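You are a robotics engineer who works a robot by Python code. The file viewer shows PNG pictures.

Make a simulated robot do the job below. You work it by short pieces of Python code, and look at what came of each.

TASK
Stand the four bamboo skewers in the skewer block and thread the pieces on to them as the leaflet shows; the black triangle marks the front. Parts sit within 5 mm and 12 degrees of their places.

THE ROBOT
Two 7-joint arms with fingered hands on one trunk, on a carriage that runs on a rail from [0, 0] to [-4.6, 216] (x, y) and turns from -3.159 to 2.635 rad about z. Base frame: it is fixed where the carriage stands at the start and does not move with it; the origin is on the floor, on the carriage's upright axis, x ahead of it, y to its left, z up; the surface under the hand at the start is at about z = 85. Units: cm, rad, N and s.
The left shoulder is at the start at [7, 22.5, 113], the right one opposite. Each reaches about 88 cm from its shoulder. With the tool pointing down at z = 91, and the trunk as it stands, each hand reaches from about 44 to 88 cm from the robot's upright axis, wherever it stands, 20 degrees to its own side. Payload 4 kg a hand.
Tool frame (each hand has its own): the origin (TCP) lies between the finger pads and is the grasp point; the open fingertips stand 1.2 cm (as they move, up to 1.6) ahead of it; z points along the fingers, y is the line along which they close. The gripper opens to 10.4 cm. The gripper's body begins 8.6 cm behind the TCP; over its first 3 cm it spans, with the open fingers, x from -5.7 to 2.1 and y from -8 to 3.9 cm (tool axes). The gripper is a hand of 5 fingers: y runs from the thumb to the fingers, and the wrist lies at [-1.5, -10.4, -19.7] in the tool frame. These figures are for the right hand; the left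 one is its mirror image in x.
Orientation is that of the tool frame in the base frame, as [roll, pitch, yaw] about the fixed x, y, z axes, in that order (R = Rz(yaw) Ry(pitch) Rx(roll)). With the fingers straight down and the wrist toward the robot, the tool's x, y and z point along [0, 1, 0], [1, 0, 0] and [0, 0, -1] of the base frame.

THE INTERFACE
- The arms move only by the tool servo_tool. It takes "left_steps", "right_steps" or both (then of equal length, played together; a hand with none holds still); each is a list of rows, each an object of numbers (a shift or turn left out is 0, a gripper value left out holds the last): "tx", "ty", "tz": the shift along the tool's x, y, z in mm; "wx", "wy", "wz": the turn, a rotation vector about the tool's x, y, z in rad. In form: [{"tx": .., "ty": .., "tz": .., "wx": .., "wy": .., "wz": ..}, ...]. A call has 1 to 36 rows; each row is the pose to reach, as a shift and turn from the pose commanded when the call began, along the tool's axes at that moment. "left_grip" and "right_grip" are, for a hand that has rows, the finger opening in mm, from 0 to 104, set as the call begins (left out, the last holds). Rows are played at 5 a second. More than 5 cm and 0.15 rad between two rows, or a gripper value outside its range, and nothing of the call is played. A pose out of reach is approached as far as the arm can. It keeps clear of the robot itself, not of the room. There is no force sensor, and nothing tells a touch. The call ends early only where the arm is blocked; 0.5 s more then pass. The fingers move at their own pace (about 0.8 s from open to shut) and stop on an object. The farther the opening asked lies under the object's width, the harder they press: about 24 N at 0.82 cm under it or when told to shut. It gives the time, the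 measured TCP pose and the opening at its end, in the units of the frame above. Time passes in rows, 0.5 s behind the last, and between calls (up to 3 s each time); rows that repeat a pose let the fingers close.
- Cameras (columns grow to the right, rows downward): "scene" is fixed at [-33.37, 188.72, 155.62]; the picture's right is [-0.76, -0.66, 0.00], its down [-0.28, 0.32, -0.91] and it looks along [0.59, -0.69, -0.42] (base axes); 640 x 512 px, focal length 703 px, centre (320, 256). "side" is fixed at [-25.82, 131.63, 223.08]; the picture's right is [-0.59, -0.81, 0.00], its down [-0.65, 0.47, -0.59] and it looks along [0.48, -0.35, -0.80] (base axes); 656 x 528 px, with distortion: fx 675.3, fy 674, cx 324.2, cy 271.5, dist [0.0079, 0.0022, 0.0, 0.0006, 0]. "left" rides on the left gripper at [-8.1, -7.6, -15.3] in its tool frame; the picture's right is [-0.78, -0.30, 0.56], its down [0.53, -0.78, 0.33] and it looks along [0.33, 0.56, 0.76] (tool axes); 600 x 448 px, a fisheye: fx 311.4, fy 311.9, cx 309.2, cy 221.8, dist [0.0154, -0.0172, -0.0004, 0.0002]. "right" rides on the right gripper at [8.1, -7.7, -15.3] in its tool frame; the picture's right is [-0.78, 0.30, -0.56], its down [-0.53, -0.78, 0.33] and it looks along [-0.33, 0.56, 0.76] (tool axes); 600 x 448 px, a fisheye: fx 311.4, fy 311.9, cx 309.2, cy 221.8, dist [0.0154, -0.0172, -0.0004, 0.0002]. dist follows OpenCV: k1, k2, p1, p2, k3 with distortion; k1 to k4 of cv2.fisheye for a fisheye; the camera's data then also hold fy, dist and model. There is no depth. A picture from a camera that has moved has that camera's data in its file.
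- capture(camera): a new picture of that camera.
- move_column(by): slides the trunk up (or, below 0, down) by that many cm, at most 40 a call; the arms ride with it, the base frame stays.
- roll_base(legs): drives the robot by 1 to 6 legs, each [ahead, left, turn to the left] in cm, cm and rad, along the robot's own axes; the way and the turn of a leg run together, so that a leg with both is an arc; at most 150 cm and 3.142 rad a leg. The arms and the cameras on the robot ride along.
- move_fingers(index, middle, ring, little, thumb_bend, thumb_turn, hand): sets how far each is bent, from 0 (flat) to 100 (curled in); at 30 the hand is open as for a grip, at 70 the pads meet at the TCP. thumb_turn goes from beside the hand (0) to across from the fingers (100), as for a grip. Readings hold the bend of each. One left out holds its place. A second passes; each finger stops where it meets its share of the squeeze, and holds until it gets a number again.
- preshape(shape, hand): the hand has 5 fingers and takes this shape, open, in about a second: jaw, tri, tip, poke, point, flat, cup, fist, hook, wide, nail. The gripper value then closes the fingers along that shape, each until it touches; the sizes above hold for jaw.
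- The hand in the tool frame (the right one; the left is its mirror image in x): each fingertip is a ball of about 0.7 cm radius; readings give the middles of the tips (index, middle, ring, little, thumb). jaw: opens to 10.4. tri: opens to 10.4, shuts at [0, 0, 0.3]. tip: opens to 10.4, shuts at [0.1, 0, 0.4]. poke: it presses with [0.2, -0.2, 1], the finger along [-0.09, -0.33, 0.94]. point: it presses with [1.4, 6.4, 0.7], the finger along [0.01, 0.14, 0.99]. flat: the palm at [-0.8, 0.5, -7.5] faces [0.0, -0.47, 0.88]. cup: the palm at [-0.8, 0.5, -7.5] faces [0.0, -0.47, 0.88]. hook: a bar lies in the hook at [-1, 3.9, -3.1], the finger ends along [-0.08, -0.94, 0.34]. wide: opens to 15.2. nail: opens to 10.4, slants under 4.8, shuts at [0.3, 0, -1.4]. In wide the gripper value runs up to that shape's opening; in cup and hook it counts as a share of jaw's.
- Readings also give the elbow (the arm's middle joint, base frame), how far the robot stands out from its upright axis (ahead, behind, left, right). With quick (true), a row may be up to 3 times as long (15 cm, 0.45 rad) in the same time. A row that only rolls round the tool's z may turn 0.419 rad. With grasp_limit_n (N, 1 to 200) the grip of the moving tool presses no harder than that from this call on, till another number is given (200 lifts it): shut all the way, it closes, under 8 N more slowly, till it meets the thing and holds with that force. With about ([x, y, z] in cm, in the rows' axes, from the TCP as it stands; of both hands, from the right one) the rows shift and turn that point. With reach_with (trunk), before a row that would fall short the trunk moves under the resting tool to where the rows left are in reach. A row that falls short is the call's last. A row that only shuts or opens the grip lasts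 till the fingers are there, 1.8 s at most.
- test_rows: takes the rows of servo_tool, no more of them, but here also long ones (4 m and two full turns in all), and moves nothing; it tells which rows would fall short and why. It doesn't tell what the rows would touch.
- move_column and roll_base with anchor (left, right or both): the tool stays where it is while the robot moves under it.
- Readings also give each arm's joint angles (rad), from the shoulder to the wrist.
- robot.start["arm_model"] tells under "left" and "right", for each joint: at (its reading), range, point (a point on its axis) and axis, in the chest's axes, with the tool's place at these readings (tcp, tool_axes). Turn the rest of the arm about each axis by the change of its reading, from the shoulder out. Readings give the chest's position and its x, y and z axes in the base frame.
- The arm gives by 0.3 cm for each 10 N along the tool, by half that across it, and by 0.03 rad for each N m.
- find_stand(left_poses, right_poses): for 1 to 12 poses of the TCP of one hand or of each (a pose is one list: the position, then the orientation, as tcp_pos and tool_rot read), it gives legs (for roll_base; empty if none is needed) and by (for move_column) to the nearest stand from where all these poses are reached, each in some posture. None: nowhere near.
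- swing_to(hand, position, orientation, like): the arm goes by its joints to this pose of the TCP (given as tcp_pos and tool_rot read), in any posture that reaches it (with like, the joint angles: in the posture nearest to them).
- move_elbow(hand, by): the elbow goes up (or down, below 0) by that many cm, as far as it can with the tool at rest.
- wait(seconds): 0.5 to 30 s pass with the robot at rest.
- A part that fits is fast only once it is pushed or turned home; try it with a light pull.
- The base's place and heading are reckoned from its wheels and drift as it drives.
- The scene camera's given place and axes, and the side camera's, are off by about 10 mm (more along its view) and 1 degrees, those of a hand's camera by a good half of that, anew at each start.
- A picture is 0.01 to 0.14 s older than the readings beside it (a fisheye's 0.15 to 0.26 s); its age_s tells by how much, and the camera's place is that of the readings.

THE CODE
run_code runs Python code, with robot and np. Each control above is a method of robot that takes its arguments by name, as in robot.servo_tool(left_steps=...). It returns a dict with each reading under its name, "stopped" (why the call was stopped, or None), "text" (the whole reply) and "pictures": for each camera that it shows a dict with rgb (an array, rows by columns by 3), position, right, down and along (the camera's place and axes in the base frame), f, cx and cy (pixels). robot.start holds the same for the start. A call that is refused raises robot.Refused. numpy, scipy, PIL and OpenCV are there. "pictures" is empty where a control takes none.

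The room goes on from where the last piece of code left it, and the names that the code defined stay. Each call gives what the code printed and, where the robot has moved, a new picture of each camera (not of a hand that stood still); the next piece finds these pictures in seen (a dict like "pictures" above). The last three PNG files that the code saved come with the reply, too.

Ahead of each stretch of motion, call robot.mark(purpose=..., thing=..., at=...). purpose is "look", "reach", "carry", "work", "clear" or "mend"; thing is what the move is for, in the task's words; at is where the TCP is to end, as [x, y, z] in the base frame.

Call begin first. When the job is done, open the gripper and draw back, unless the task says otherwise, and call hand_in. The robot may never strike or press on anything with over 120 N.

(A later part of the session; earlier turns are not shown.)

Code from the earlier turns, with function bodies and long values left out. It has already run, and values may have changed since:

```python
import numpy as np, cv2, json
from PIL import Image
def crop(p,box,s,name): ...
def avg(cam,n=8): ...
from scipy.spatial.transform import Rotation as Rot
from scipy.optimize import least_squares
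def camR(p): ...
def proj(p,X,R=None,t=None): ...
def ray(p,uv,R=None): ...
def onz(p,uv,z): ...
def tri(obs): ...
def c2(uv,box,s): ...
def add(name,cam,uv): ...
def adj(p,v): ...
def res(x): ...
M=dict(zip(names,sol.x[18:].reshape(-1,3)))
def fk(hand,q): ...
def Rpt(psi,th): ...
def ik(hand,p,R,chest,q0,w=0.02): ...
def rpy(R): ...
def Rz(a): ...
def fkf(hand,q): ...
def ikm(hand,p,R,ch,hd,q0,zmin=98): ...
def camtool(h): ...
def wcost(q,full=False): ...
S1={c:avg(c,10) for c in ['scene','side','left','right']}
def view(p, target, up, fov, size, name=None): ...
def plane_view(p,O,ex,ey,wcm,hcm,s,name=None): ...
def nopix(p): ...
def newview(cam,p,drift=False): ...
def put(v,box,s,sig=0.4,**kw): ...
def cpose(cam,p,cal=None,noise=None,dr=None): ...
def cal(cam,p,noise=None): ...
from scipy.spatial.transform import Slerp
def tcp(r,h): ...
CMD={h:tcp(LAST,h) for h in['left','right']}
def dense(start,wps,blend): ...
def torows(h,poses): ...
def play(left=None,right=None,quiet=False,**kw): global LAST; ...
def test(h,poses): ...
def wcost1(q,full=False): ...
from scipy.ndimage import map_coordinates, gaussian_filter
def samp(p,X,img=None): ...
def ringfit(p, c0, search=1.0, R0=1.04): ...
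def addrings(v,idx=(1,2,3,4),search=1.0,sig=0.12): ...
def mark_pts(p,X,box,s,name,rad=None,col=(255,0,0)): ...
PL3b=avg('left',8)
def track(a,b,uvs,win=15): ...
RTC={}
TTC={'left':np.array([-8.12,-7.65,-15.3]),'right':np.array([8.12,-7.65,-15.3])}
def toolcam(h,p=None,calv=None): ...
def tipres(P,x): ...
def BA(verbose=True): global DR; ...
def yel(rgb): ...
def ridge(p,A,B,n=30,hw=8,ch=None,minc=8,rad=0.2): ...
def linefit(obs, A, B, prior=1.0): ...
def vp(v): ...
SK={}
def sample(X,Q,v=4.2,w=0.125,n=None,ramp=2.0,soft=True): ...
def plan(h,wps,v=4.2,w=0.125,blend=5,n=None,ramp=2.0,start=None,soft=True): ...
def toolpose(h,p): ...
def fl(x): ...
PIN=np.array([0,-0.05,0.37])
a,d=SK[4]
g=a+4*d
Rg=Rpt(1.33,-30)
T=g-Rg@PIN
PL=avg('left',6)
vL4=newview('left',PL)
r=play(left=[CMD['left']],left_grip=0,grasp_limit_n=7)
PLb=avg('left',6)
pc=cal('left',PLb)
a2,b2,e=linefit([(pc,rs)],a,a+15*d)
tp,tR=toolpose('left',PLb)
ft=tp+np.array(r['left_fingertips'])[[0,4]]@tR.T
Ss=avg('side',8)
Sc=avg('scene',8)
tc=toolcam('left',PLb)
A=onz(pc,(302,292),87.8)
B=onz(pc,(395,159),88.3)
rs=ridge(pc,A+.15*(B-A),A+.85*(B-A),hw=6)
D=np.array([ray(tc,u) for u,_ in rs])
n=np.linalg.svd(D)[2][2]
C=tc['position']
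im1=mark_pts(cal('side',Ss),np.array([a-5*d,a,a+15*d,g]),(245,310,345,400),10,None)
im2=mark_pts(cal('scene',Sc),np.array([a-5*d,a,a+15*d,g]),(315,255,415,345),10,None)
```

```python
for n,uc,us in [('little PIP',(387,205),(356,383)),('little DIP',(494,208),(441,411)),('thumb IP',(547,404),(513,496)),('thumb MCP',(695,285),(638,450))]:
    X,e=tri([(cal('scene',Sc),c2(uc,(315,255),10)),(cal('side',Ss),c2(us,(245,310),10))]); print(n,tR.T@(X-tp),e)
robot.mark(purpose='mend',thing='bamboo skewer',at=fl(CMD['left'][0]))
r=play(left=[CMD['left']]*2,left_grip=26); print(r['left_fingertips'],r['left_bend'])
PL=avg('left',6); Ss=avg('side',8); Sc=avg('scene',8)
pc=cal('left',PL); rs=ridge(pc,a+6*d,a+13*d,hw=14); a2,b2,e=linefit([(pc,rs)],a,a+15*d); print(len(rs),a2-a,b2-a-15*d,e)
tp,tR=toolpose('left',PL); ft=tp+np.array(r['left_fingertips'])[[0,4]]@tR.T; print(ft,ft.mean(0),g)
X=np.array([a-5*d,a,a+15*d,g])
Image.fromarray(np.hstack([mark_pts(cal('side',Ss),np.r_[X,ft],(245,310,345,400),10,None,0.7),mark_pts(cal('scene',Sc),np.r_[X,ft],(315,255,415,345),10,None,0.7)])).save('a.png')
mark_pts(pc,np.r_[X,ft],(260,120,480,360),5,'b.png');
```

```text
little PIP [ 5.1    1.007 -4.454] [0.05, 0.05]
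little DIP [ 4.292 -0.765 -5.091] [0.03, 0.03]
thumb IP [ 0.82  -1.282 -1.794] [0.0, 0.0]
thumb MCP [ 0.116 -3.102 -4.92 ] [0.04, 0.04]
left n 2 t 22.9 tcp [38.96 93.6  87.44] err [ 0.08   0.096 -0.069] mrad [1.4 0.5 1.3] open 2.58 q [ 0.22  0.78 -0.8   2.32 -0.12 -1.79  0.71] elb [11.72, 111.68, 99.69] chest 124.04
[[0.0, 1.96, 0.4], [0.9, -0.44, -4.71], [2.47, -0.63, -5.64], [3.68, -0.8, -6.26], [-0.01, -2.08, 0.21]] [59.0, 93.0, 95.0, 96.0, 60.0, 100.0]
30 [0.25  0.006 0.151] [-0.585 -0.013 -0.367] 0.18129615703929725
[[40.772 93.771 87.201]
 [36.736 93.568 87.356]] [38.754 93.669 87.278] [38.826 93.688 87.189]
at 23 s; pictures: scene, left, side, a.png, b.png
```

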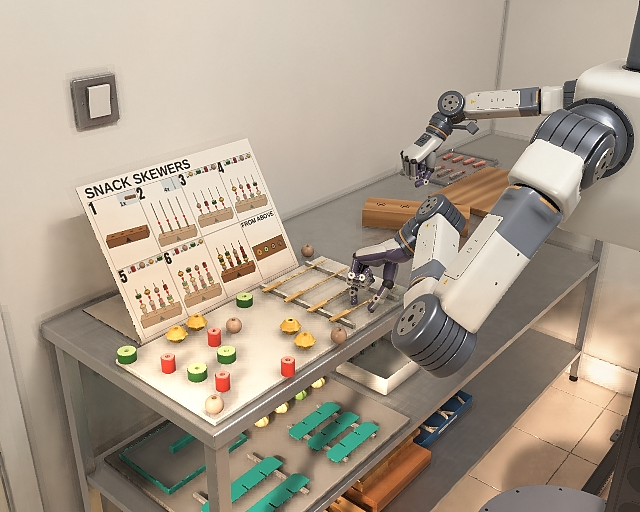

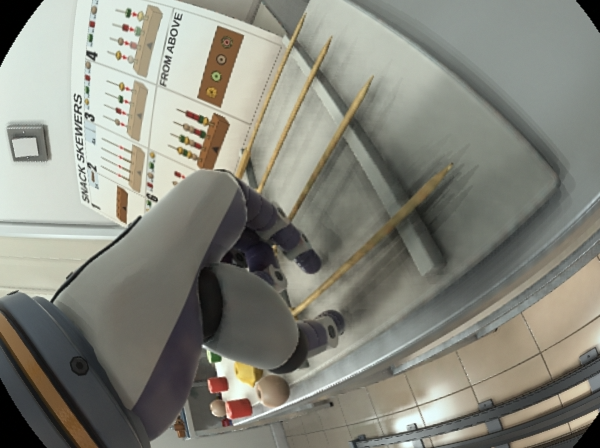

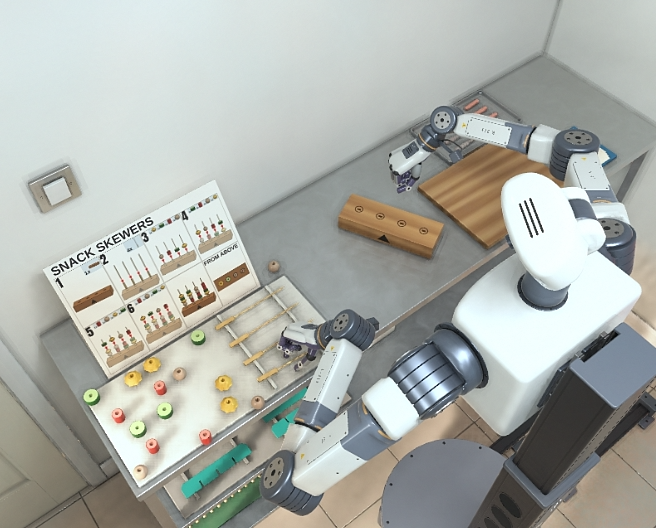

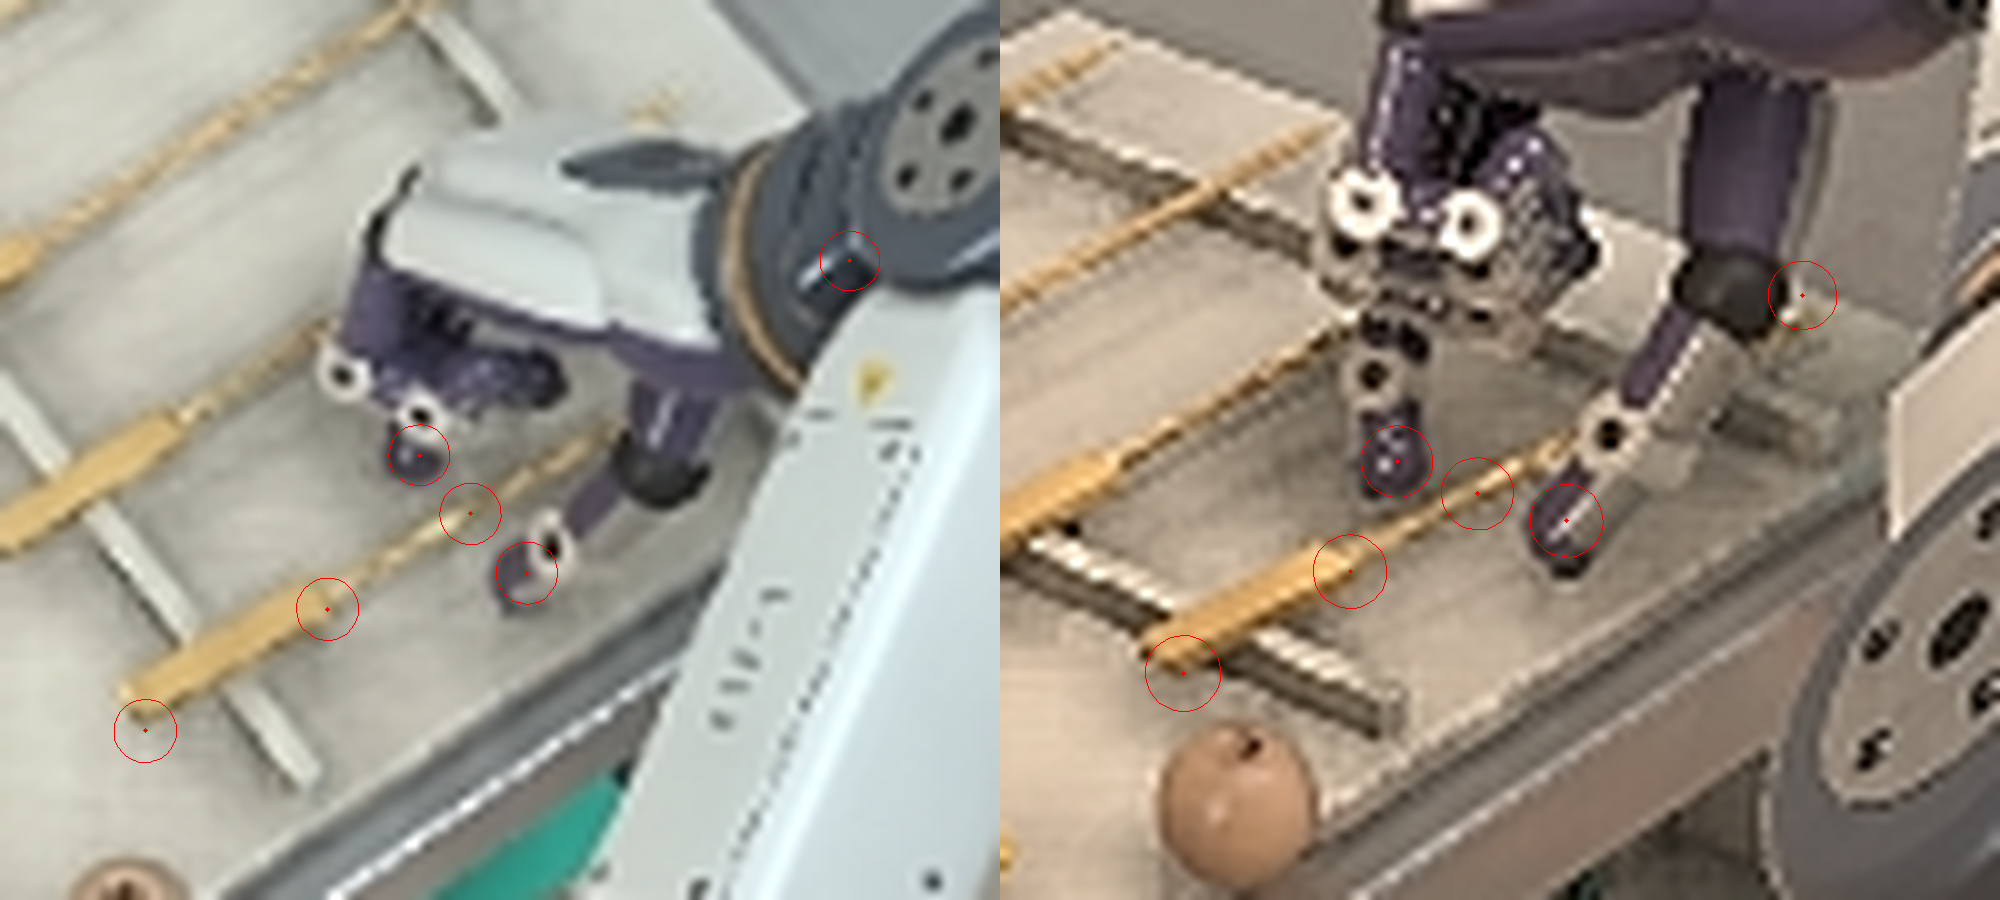

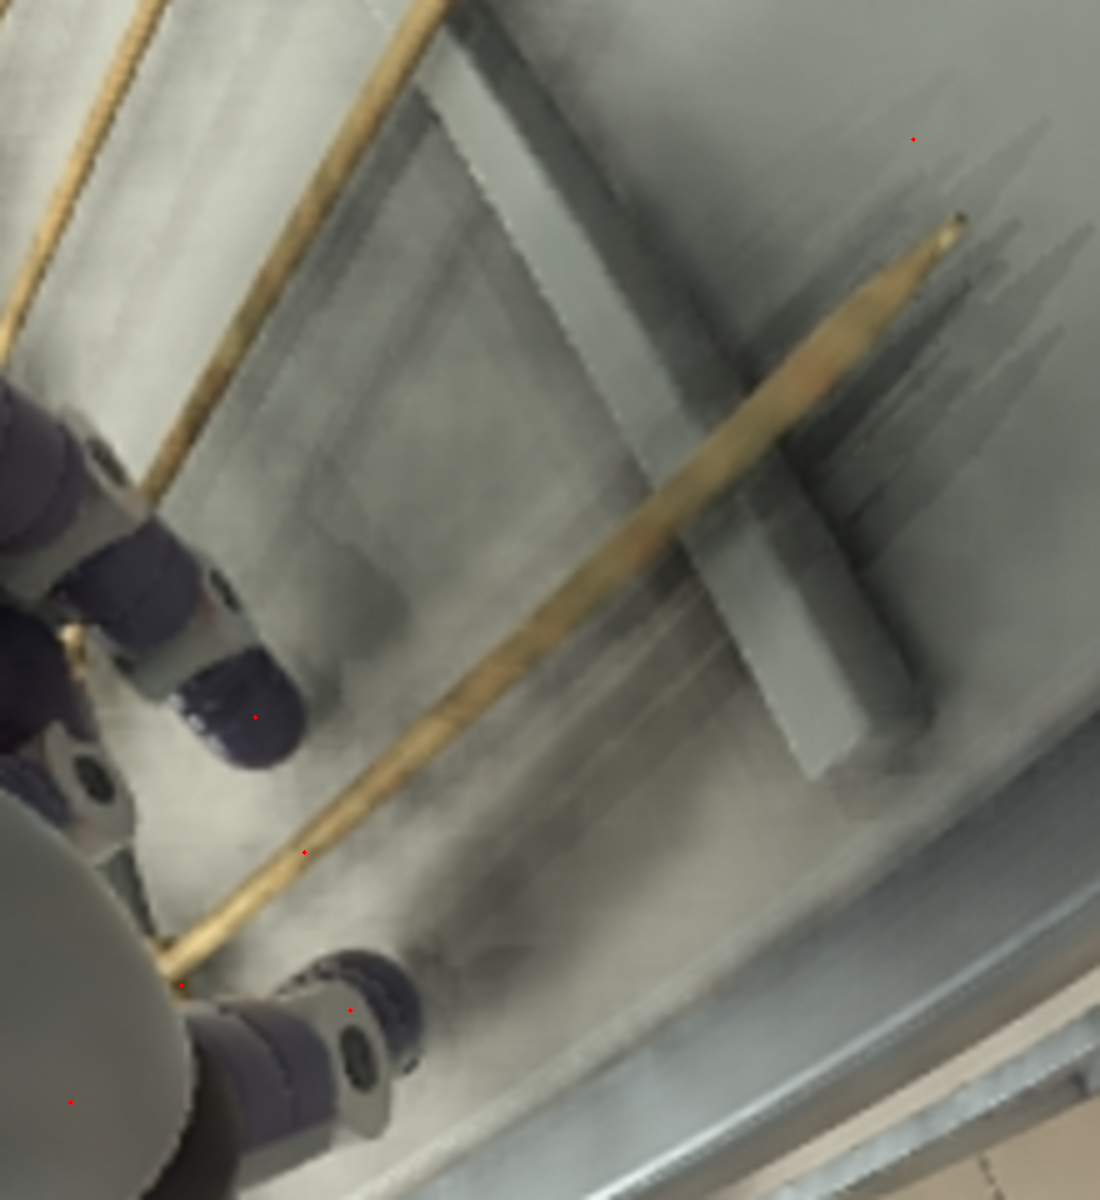

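```python
ftj=np.array(robot.start['left_fingertips'])
tc=toolcam('left',S1['left'])
i1=mark_pts(tc,ftj[[0,1,4]],(240,170,330,260),10,None,0.7); i2=mark_pts(tc,ftj[[0,1,4]],(290,330,380,420),10,None,0.7)
Image.fromarray(np.hstack([i1,i2])).save('a.png')
tp1,tR1=toolpose('left',S1['left']); F=tp1+ftj@tR1.T
tp2,tR2=toolpose('right',S1['right']); F2=tp2+np.array(robot.start['right_fingertips'])@tR2.T
i1=mark_pts(cal('scene',S1['scene']),F,(235,150,335,220),10,None,0.7); i2=mark_pts(cal('scene',S1['scene']),F2,(350,60,450,130),10,None,0.7)
Image.fromarray(np.hstack([i1,i2])).save('b.png')
tc=toolcam('left',PL)
mark_pts(tc,np.array(r['left_fingertips'])[[0,4]],(270,230,380,370),8,'c.png',0.7);
```

```text
at 23 s; pictures: a.png, b.png, c.png
```

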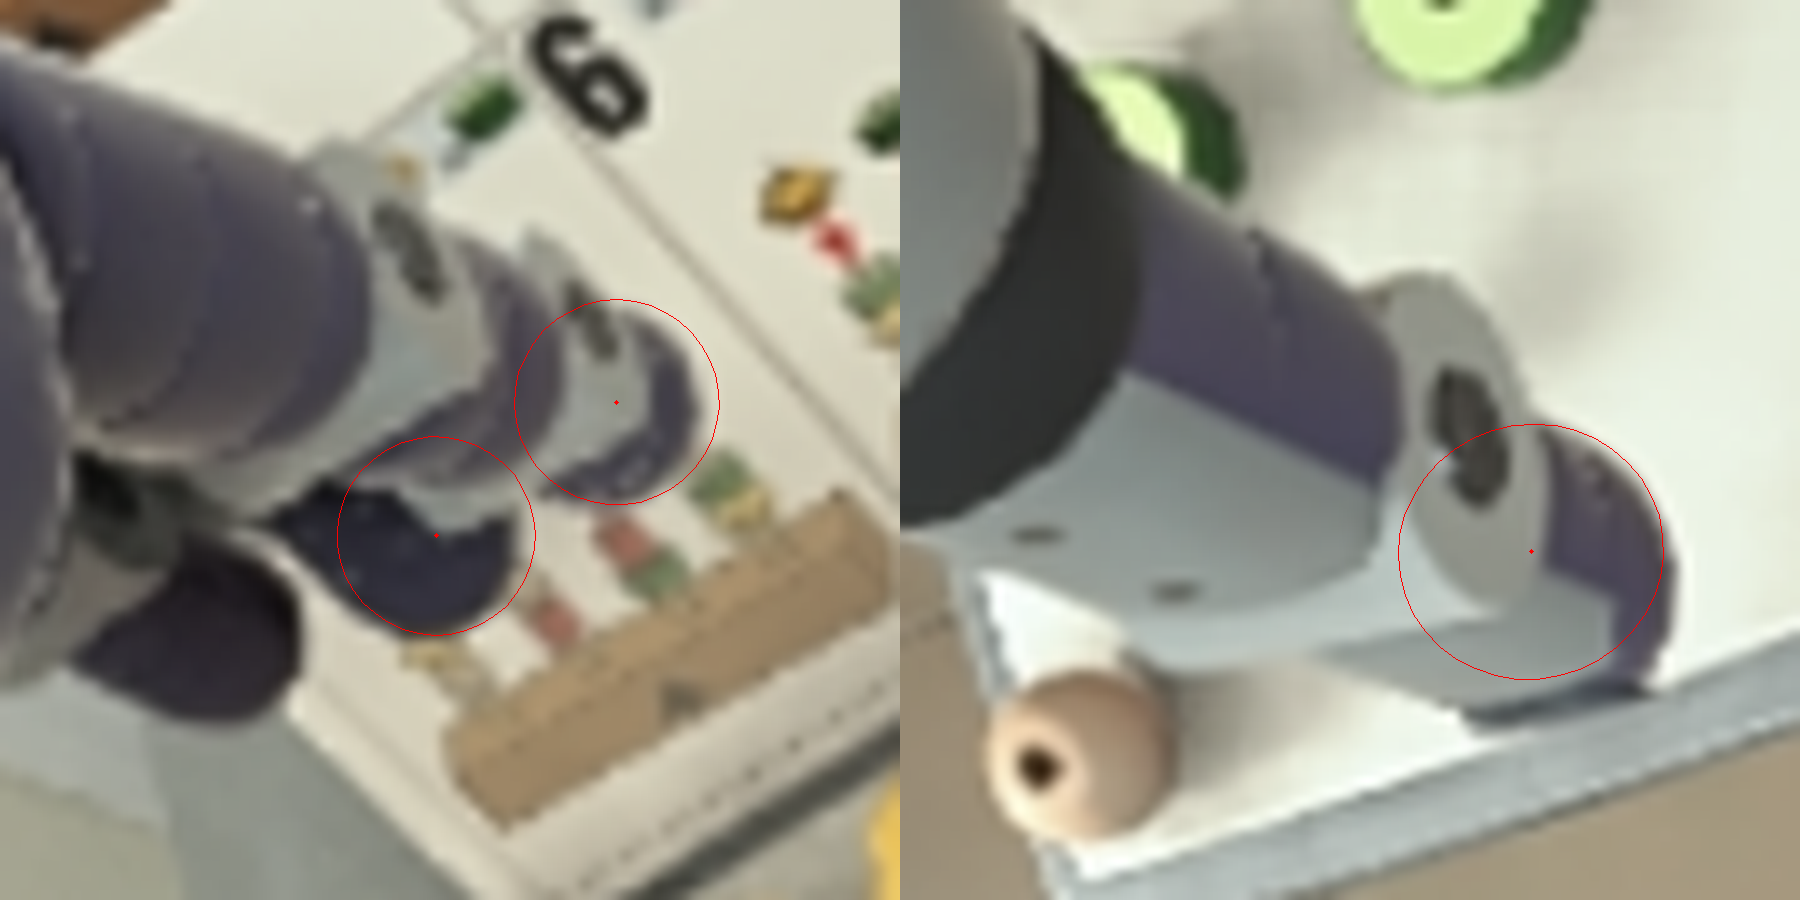

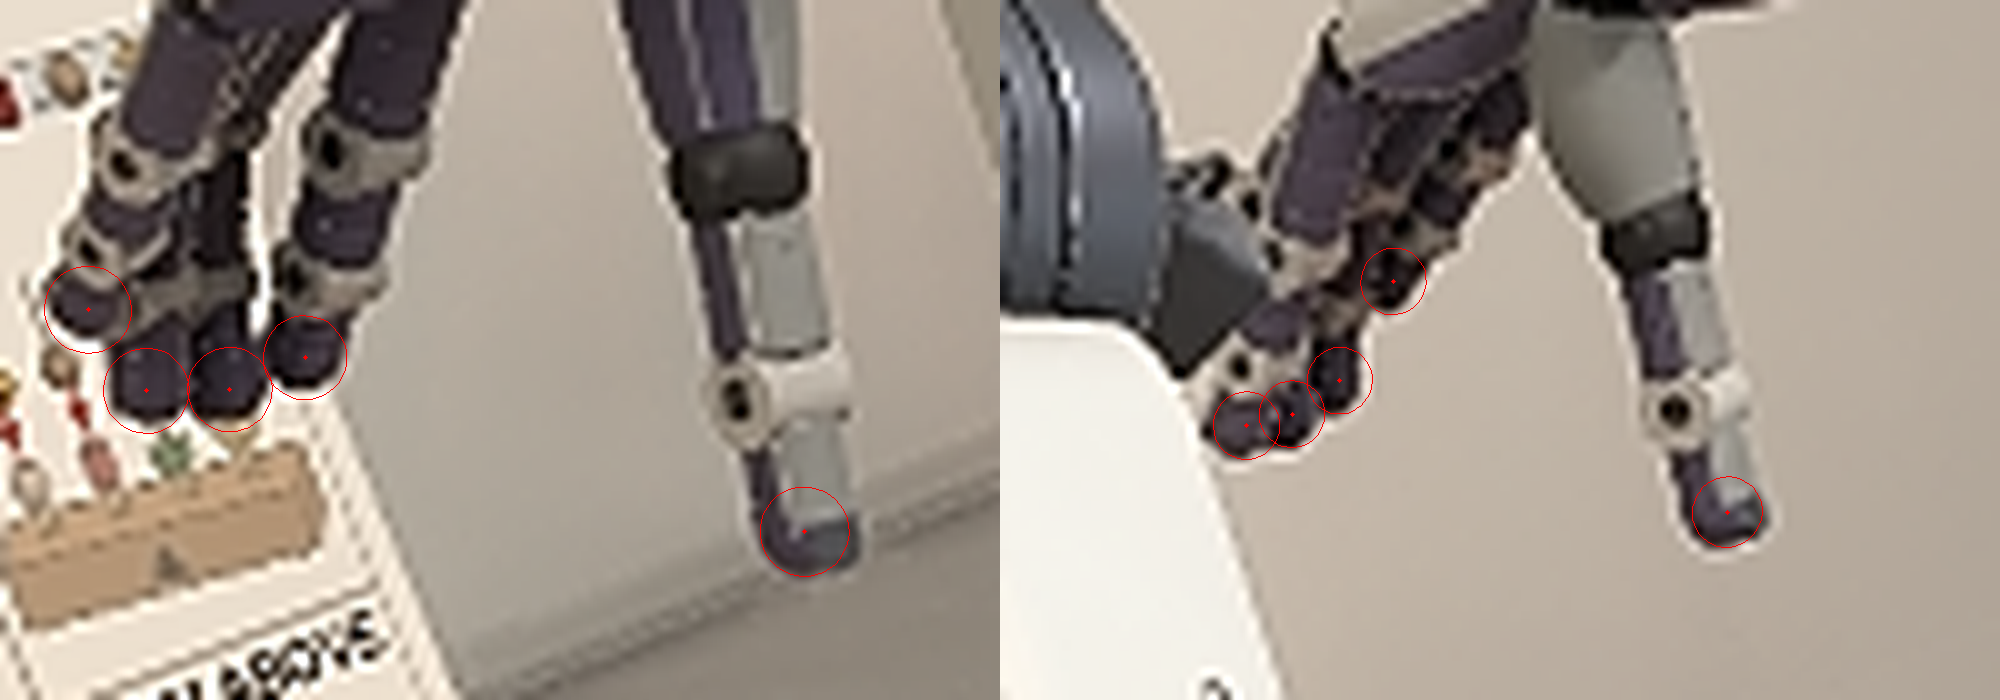

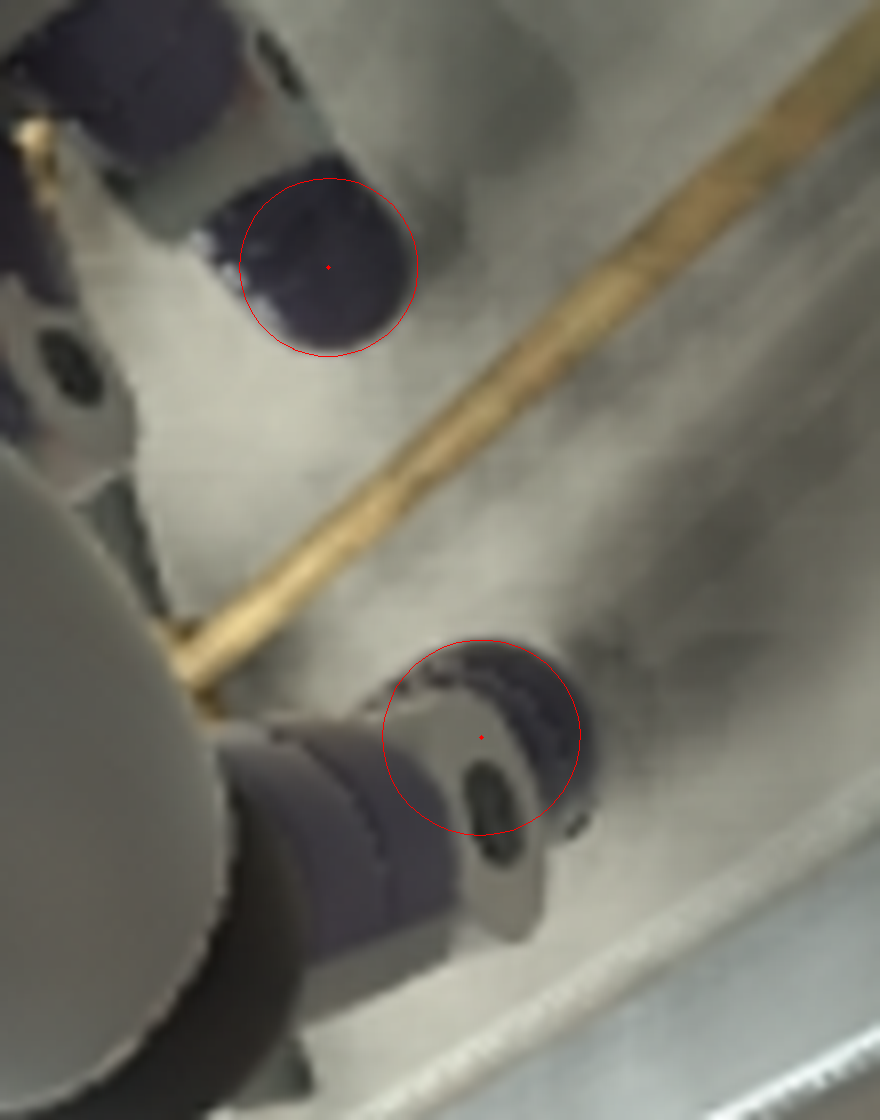

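```python
ZS=87.2
def lying(pc,a,d,s0=3,s1=13,hw=14):
    rs=ridge(pc,a+s0*d,a+s1*d,hw=hw); P=np.array([onz(pc,u,ZS) for u,_ in rs])
    k=np.polyfit(P[:,1],P[:,0],1); dn=np.array([-k[0],-1,0]); dn/=np.linalg.norm(dn)
    return np.array([np.polyval(k,a[1]),a[1],ZS]),dn,np.std(P[:,0]-np.polyval(k,P[:,1])),len(rs)
a4,d4,e,n=lying(pc,a2,(b2-a2)/np.linalg.norm(b2-a2),2,13,8); print(a4,d4,e,n)
tip=onz(pc,c2((963,213),(260,120),5),ZS); print('tip',tip,(tip-a4)@d4)
pc0=vp(vL4); print('tip before',onz(pc0,(440.5,150),ZS))
sh=tip-14.85*d4; print('shoulder',sh, onz(pc,c2((172,968),(260,120),5),ZS))
psi4=np.degrees(np.arctan2(d4[0],-d4[1])); print(psi4)
PIN=np.array([0,0.0,0.33]); THP=-40
g=a4+((sh-a4)@d4-0.75)*d4+[0,0,.03]; Rg=Rpt(psi4,THP); T=g-Rg@PIN
pL=plan('left',[(T,Rg)],v=1.8,w=.06); test('left',pL); print(T)
```

```text
[39.063 97.692 87.2  ] [-0.053 -0.999  0.   ] 0.004823375686167716 30
tip [38.297 82.724 87.2  ] 14.988295984257437
tip before [39.032 82.805 87.2  ]
shoulder [39.085 97.553 87.2  ] [39.051 97.806 87.2  ]
-3.0392994544035927
7 every row is in reach
left fingertips at the last pose, as now bent (base frame): [[41.1, 98.3, 87.2], [38.6, 95.8, 91.6], [38.3, 96.5, 93.4], [38.2, 97.0, 94.6], [37.0, 98.5, 87.2]]
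[39.084 98.091 87.483]
at 23 s; pictures: scene, side
```

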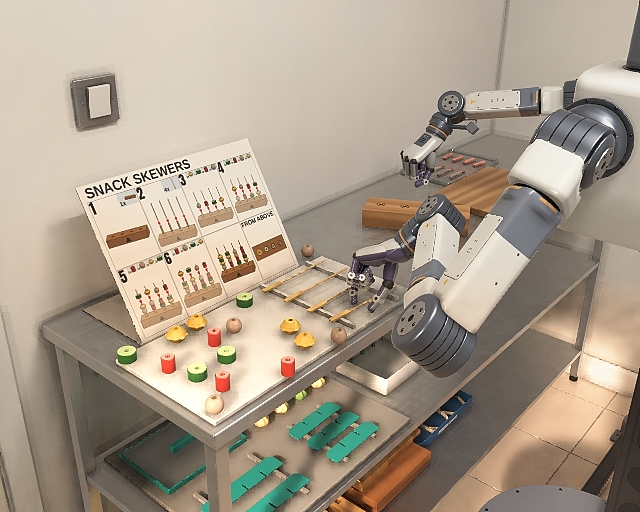

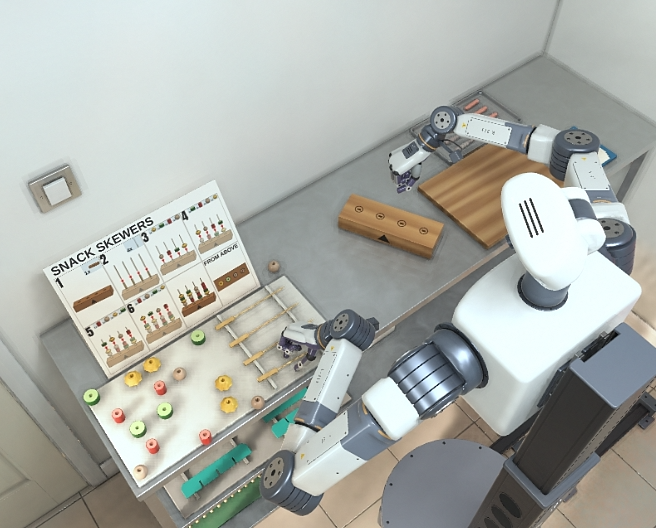

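```python
g=a4-0.72*d4+[0,0,.02]; T=g-Rg@PIN
robot.mark(purpose='reach',thing='handle of the bamboo skewer',at=fl(T))
r=play(left=plan('left',[(T,Rg)],v=1.8,w=.06))
PL=avg('left',6); tp,tR=toolpose('left',PL); print('cam-derived err',tp-T)
pc=cal('left',PL); print(lying(pc,a4,d4,1,12,6))
ft=tp+np.array(r['left_fingertips'])[[0,4]]@tR.T; print(ft,tp+tR@PIN,g)
def boxpts(sh,d,wv,w=.5,t=.25,L=5):
    n=np.cross(d,wv); return np.array([sh-l*d+a*w*wv+b*t*n for l in(0,L) for a in(-1,1) for b in(-1,1)])
wv=np.array([-d4[1],d4[0],0])
mark_pts(pc,np.r_[ft,boxpts(a4,d4,wv)],(260,230,380,350),9,'a.png');
```

```text
left n 7 t 24.7 tcp [39.2  98.38 87.47] err [ 0.11   0.181 -0.003] mrad [ 3.6 -4.5  0.6] open 2.58 q [ 0.2   0.9  -0.84  2.3  -0.2  -1.72  0.63] elb [10.97, 114.59, 101.81] chest 124.04
cam-derived err [ 0.038  0.054 -0.156]
(array([38.947, 97.692, 87.2  ]), array([-0.056, -0.998,  0.   ]), np.float64(0.006710037585711609), 30)
[[41.1   98.408 87.017]
 [37.058 98.492 87.145]] [39.14  98.467 87.065] [39.101 98.411 87.22 ]
at 25 s; pictures: scene, left, side, a.png
```

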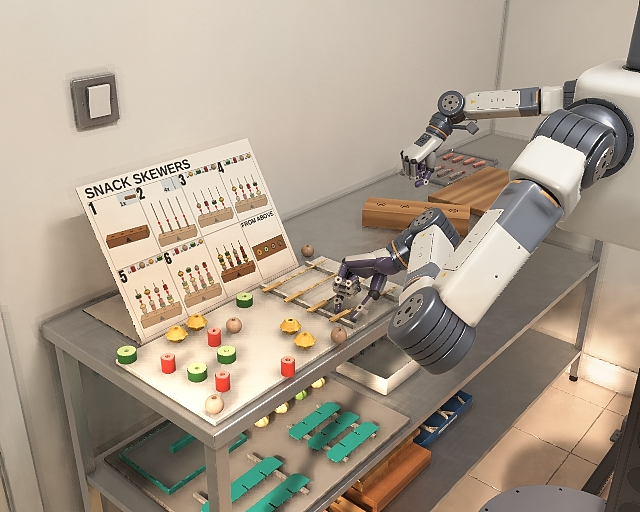

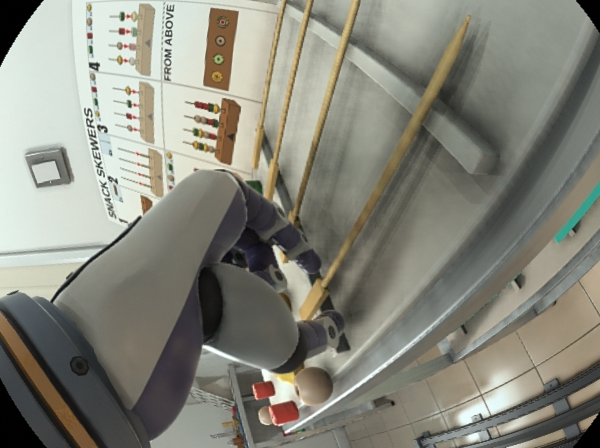

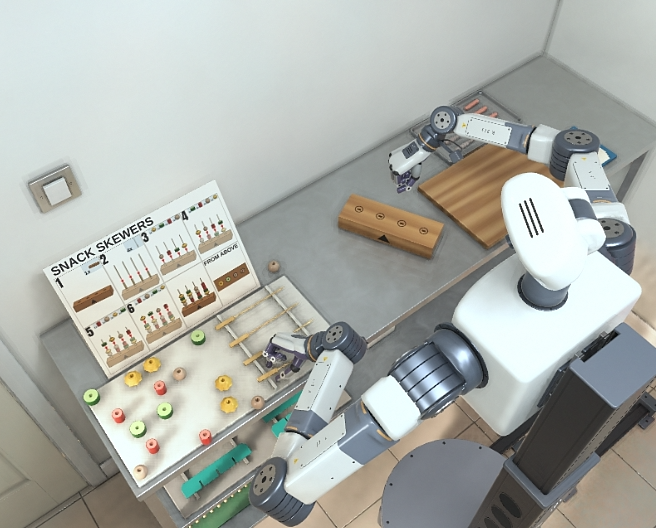

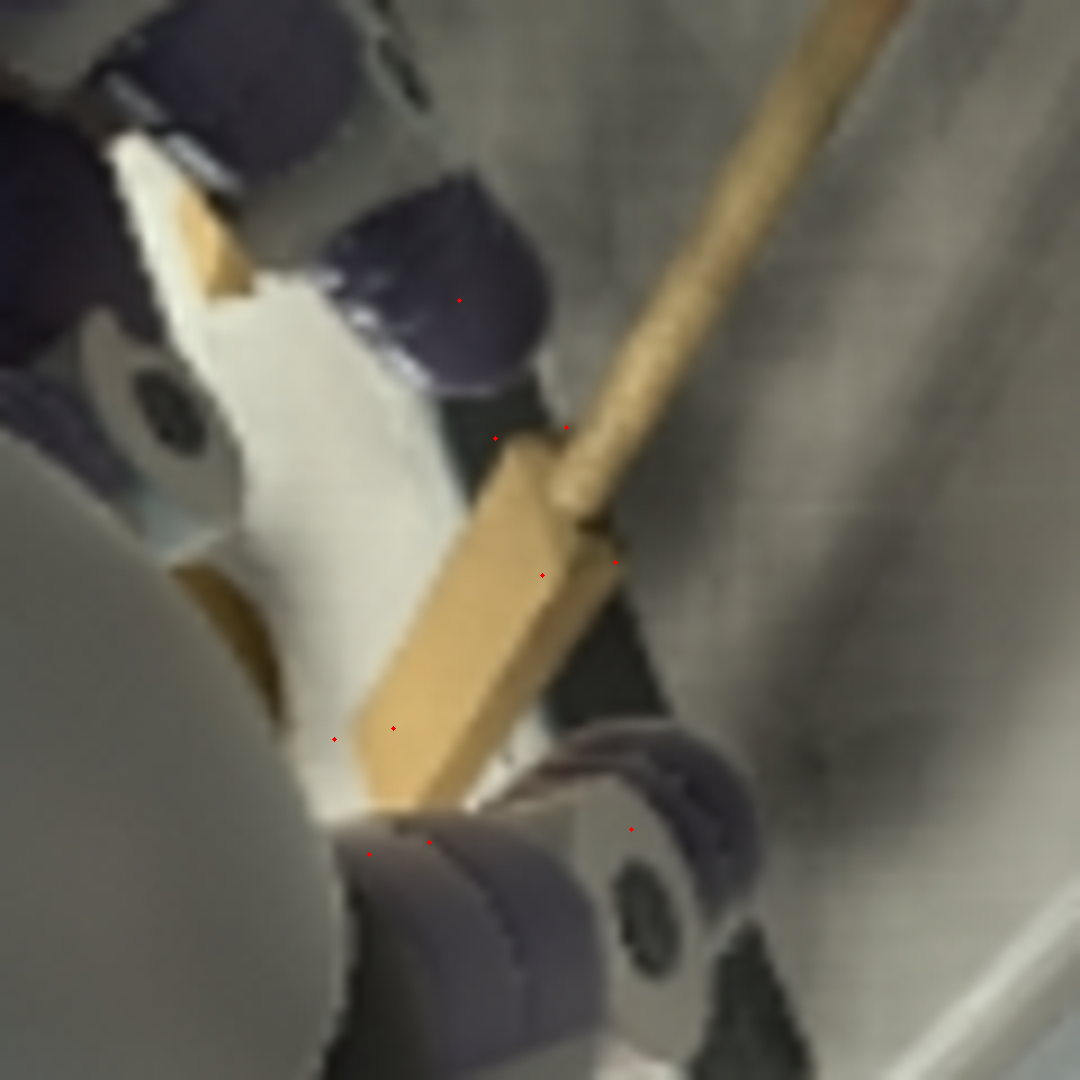

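```python
def pnp(cam,p,pts=(),lines=(),sr=.003,st=.08,prior=None):
    # pts: (X,uv,sig); lines: (A,B,ridge)
    base=cal(cam,p) if prior is None else prior
    R0=camR(base); t0=np.array(base['position'])
    L=[(A,B,np.array([R0.T@ray(base,u) for u,_ in rs])) for A,B,rs in lines if len(rs)>2]
    def f(x):
        R=Rot.from_rotvec(x[:3]).as_matrix()@R0; t=t0+x[3:]; r=[x[:3]/sr,x[3:]/st]
        for X,uv,sg in pts: r.append((proj(p,X,R,t)[0]-uv)/sg)
        for A,B,D in L:
            n=np.cross(A-t,B-t); n/=np.linalg.norm(n); r.append(D@R.T@n*p['f']/0.3/np.sqrt(len(D)/3))
        return np.concatenate(r)
    s=least_squares(f,np.zeros(6),loss='soft_l1',f_scale=1.5,x_scale=[1e-3]*3+[.03]*3)
    q=dict(base); R=Rot.from_rotvec(s.x[:3]).as_matrix()@R0; q['right'],q['down'],q['along']=R.T; q['position']=t0+s.x[3:]; q['dx']=s.x; q['cost']=s.cost
    return q
def tool_from(h,q):
    tc=toolcam(h); R=camR(q)@camR(tc).T; return q['position']-R@tc['position'],R
def darkspot(p,uv,r=2.5,it=4):
    g=p['rgb'].astype(float).mean(2); u=np.array(uv,float)
    xx,yy=np.meshgrid(np.arange(-r,r+.01,.25),np.arange(-r,r+.01,.25)); m=np.hypot(xx,yy)<=r
    for i in range(it):
        I=map_coordinates(g,[u[1]+yy[m],u[0]+xx[m]],order=3); w=np.clip(np.percentile(I,60)-I,0,None); u=u+[(w*xx[m]).sum()/w.sum(),(w*yy[m]).sum()/w.sum()]
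    return u
def locate_tray(P,skw):
    pc=cal('left',P); ln=[]
    for i in skw:
        a_,d_=SK[i]; ln.append((a_,a_+15*d_,ridge(pc,a_+1*d_,a_+12.5*d_,hw=4)))
    pts=[(M[f'f{i}'],darkspot(pc,proj(pc,M[f'f{i}'])[0],2.2),0.4) for i in(1,2,3)]
    return pnp('left',P,pts,ln)
SK[4]=(a4,d4)
for nm_,P_,sk in(('hover',PL3b,(1,2,3)),('grasp1',dict(vL4['p'],rgb=vL4['rgb']),(1,2,3)),('now',PL,(1,2,3)),('now4',PL,(1,2,3,4))):
    q=locate_tray(P_,sk); t_,R_=tool_from('left',q); print(nm_,q['dx']*[1e3,1e3,1e3,1,1,1],round(q['cost'],2),'tcp',t_,'pin',t_+R_@PIN)
print(g,lying(locate_tray(PL,(1,2,3)),a4,d4,1,12,6))
```

```text
hover [ 0.176  0.183  0.081 -0.004  0.002 -0.006] 0.34 tcp [38.18  93.347 93.242] pin [38.178 93.512 92.957]
grasp1 [-0.426  0.577  0.6    0.016  0.005 -0.01 ] 1.08 tcp [38.814 93.532 87.508] pin [38.81  93.698 87.223]
now [-0.692 -0.518  1.615  0.039  0.022  0.076] 1.81 tcp [39.146 98.284 87.386] pin [39.158 98.497 87.134]
now4 [-0.798 -1.297  2.338  0.11   0.02   0.037] 2.73 tcp [39.21  98.286 87.352] pin [39.222 98.499 87.1  ]
[39.101 98.411 87.22 ] (array([39.032, 97.692, 87.2  ]), array([-0.054, -0.999,  0.   ]), np.float64(0.007058235150334066), 30)
at 25 s; pictures: none, as the robot has not moved
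```

```python
T2=CMD['left'][0]+[-0.05,-0.05,0.09]
r=play(left=[(T2,Rg)]*8,left_grip=0,grasp_limit_n=6); print(r['left_fingertips'],r['left_bend'])
PLb=avg('left',6); q=locate_tray(PLb,(1,2,3)); t_,R_=tool_from('left',q); print('pin',t_+R_@PIN, lying(q,a4,d4,1,12,12))
mark_pts(q,np.r_[t_+np.array(r['left_fingertips'])[[0,4]]@R_.T,boxpts(a4,d4,wv,t=.2)],(260,230,380,350),9,'a.png');
```

```text
left n 8 t 26.7 tcp [39.12 98.26 87.58] err [0.08  0.111 0.017] mrad [ 1.7 -2.8 -2.1] open 0.49 q [ 0.2   0.9  -0.83  2.31 -0.2  -1.73  0.63] elb [10.97, 114.59, 101.81] chest 124.04
[[-0.17, 0.93, 0.39], [0.82, -0.29, -5.56], [2.51, -0.7, -6.34], [3.61, -0.69, -6.94], [-0.02, -1.1, 0.29]] [68.0, 99.0, 100.0, 100.0, 67.0, 100.0]
pin [39.101 98.458 87.258] (array([38.908, 97.692, 87.2  ]), array([-0.073, -0.997,  0.   ]), np.float64(0.005185971893111303), 30)
at 27 s; pictures: scene, left, side, a.png
```

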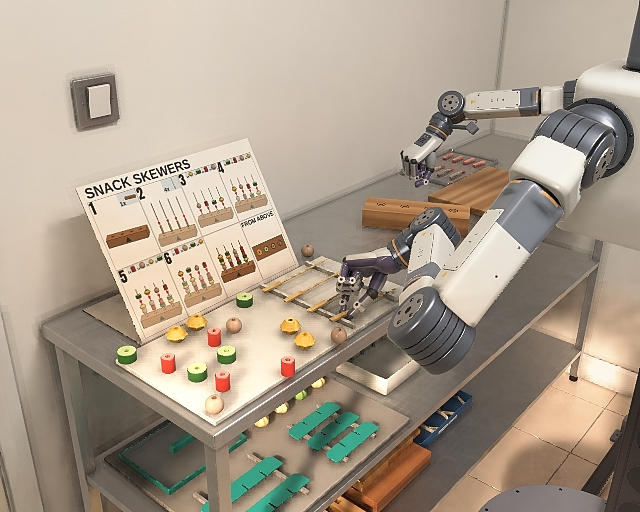

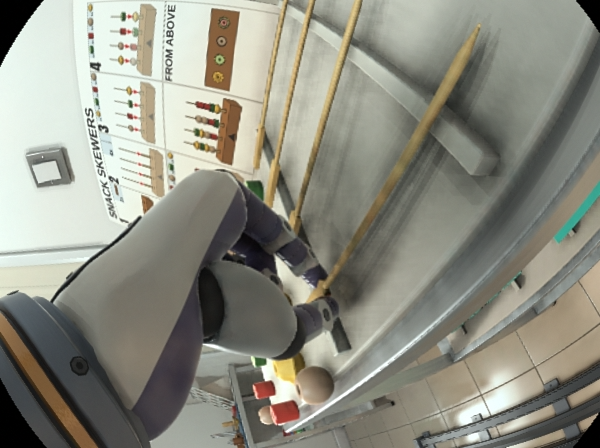

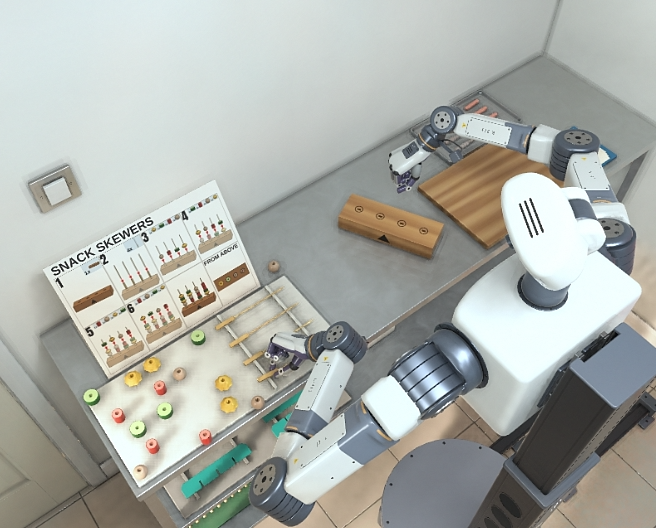

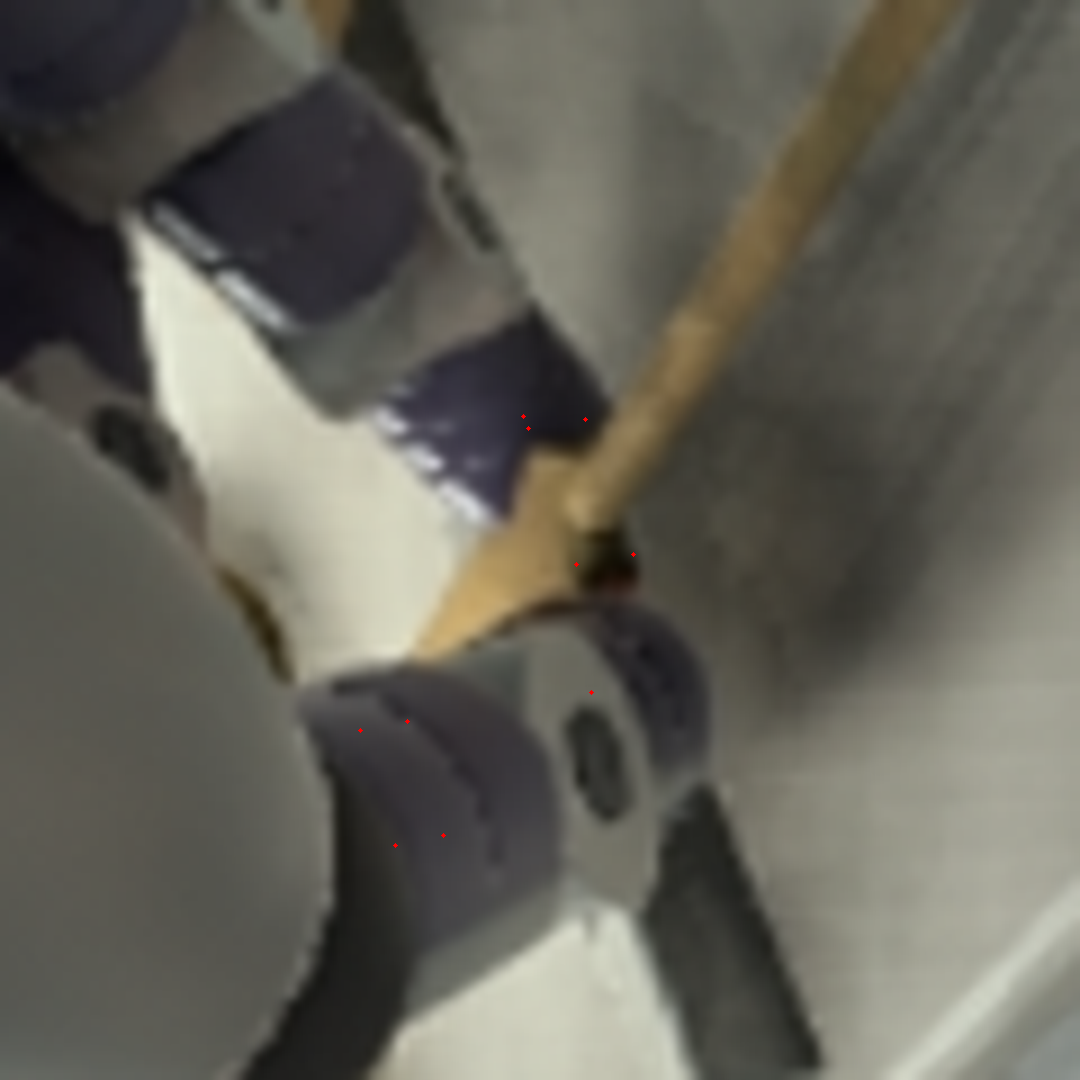

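```python
robot.mark(purpose='carry',thing='bamboo skewer',at=fl(M['h4']+[0,0,1.6]))
r=play(left=plan('left',[(CMD['left'][0]+[0,0,3],Rg)],v=1.5)); print(r['left_fingertips'],r['left_bend'])
PLc=avg('left',6)
def rodplane(P,A,B,hw=12):
    tc=toolcam('left',P); rs=ridge(tc,A,B,hw=hw); D=np.array([ray(tc,u) for u,_ in rs]); n=np.linalg.svd(D)[2][2]; n*=np.sign(n[2])
    return n,rs,tc
dT=Rg.T@d4; A=PIN+3*dT; B=PIN+13*dT
for P_ in (PLb,PLc):
    n,rs,tc=rodplane(P_,A,B); print(n,len(rs),'offset at pin',n@(PIN-tc['position']),'angle',np.degrees(n@dT))
crop(np.hstack([PLb['rgb'][:,260:520],PLc['rgb'][:,260:520]]),(0,0,520,360),3,'a.png')
```

```text
left n 6 t 28.1 tcp [39.07 98.34 90.63] err [0.03  0.191 0.067] mrad [ 1.7 -2.8 -2.1] open 0.49 q [ 0.23  0.9  -0.79  2.37 -0.14 -1.79  0.59] elb [11.49, 114.42, 102.78] chest 124.04
[[-0.17, 0.93, 0.39], [0.81, -0.23, -5.77], [2.63, -0.47, -6.49], [3.7, -0.6, -6.99], [-0.02, -1.1, 0.29]] [68.0, 100.0, 100.0, 100.0, 67.0, 100.0]
[-0.42  -0.741  0.524] 30 offset at pin -0.13671707559493873 angle -0.8700568059799028
[-0.407 -0.75   0.522] 30 offset at pin -0.14233979843105554 angle -1.3506970485943635
at 28 s; pictures: scene, left, side, a.png
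```

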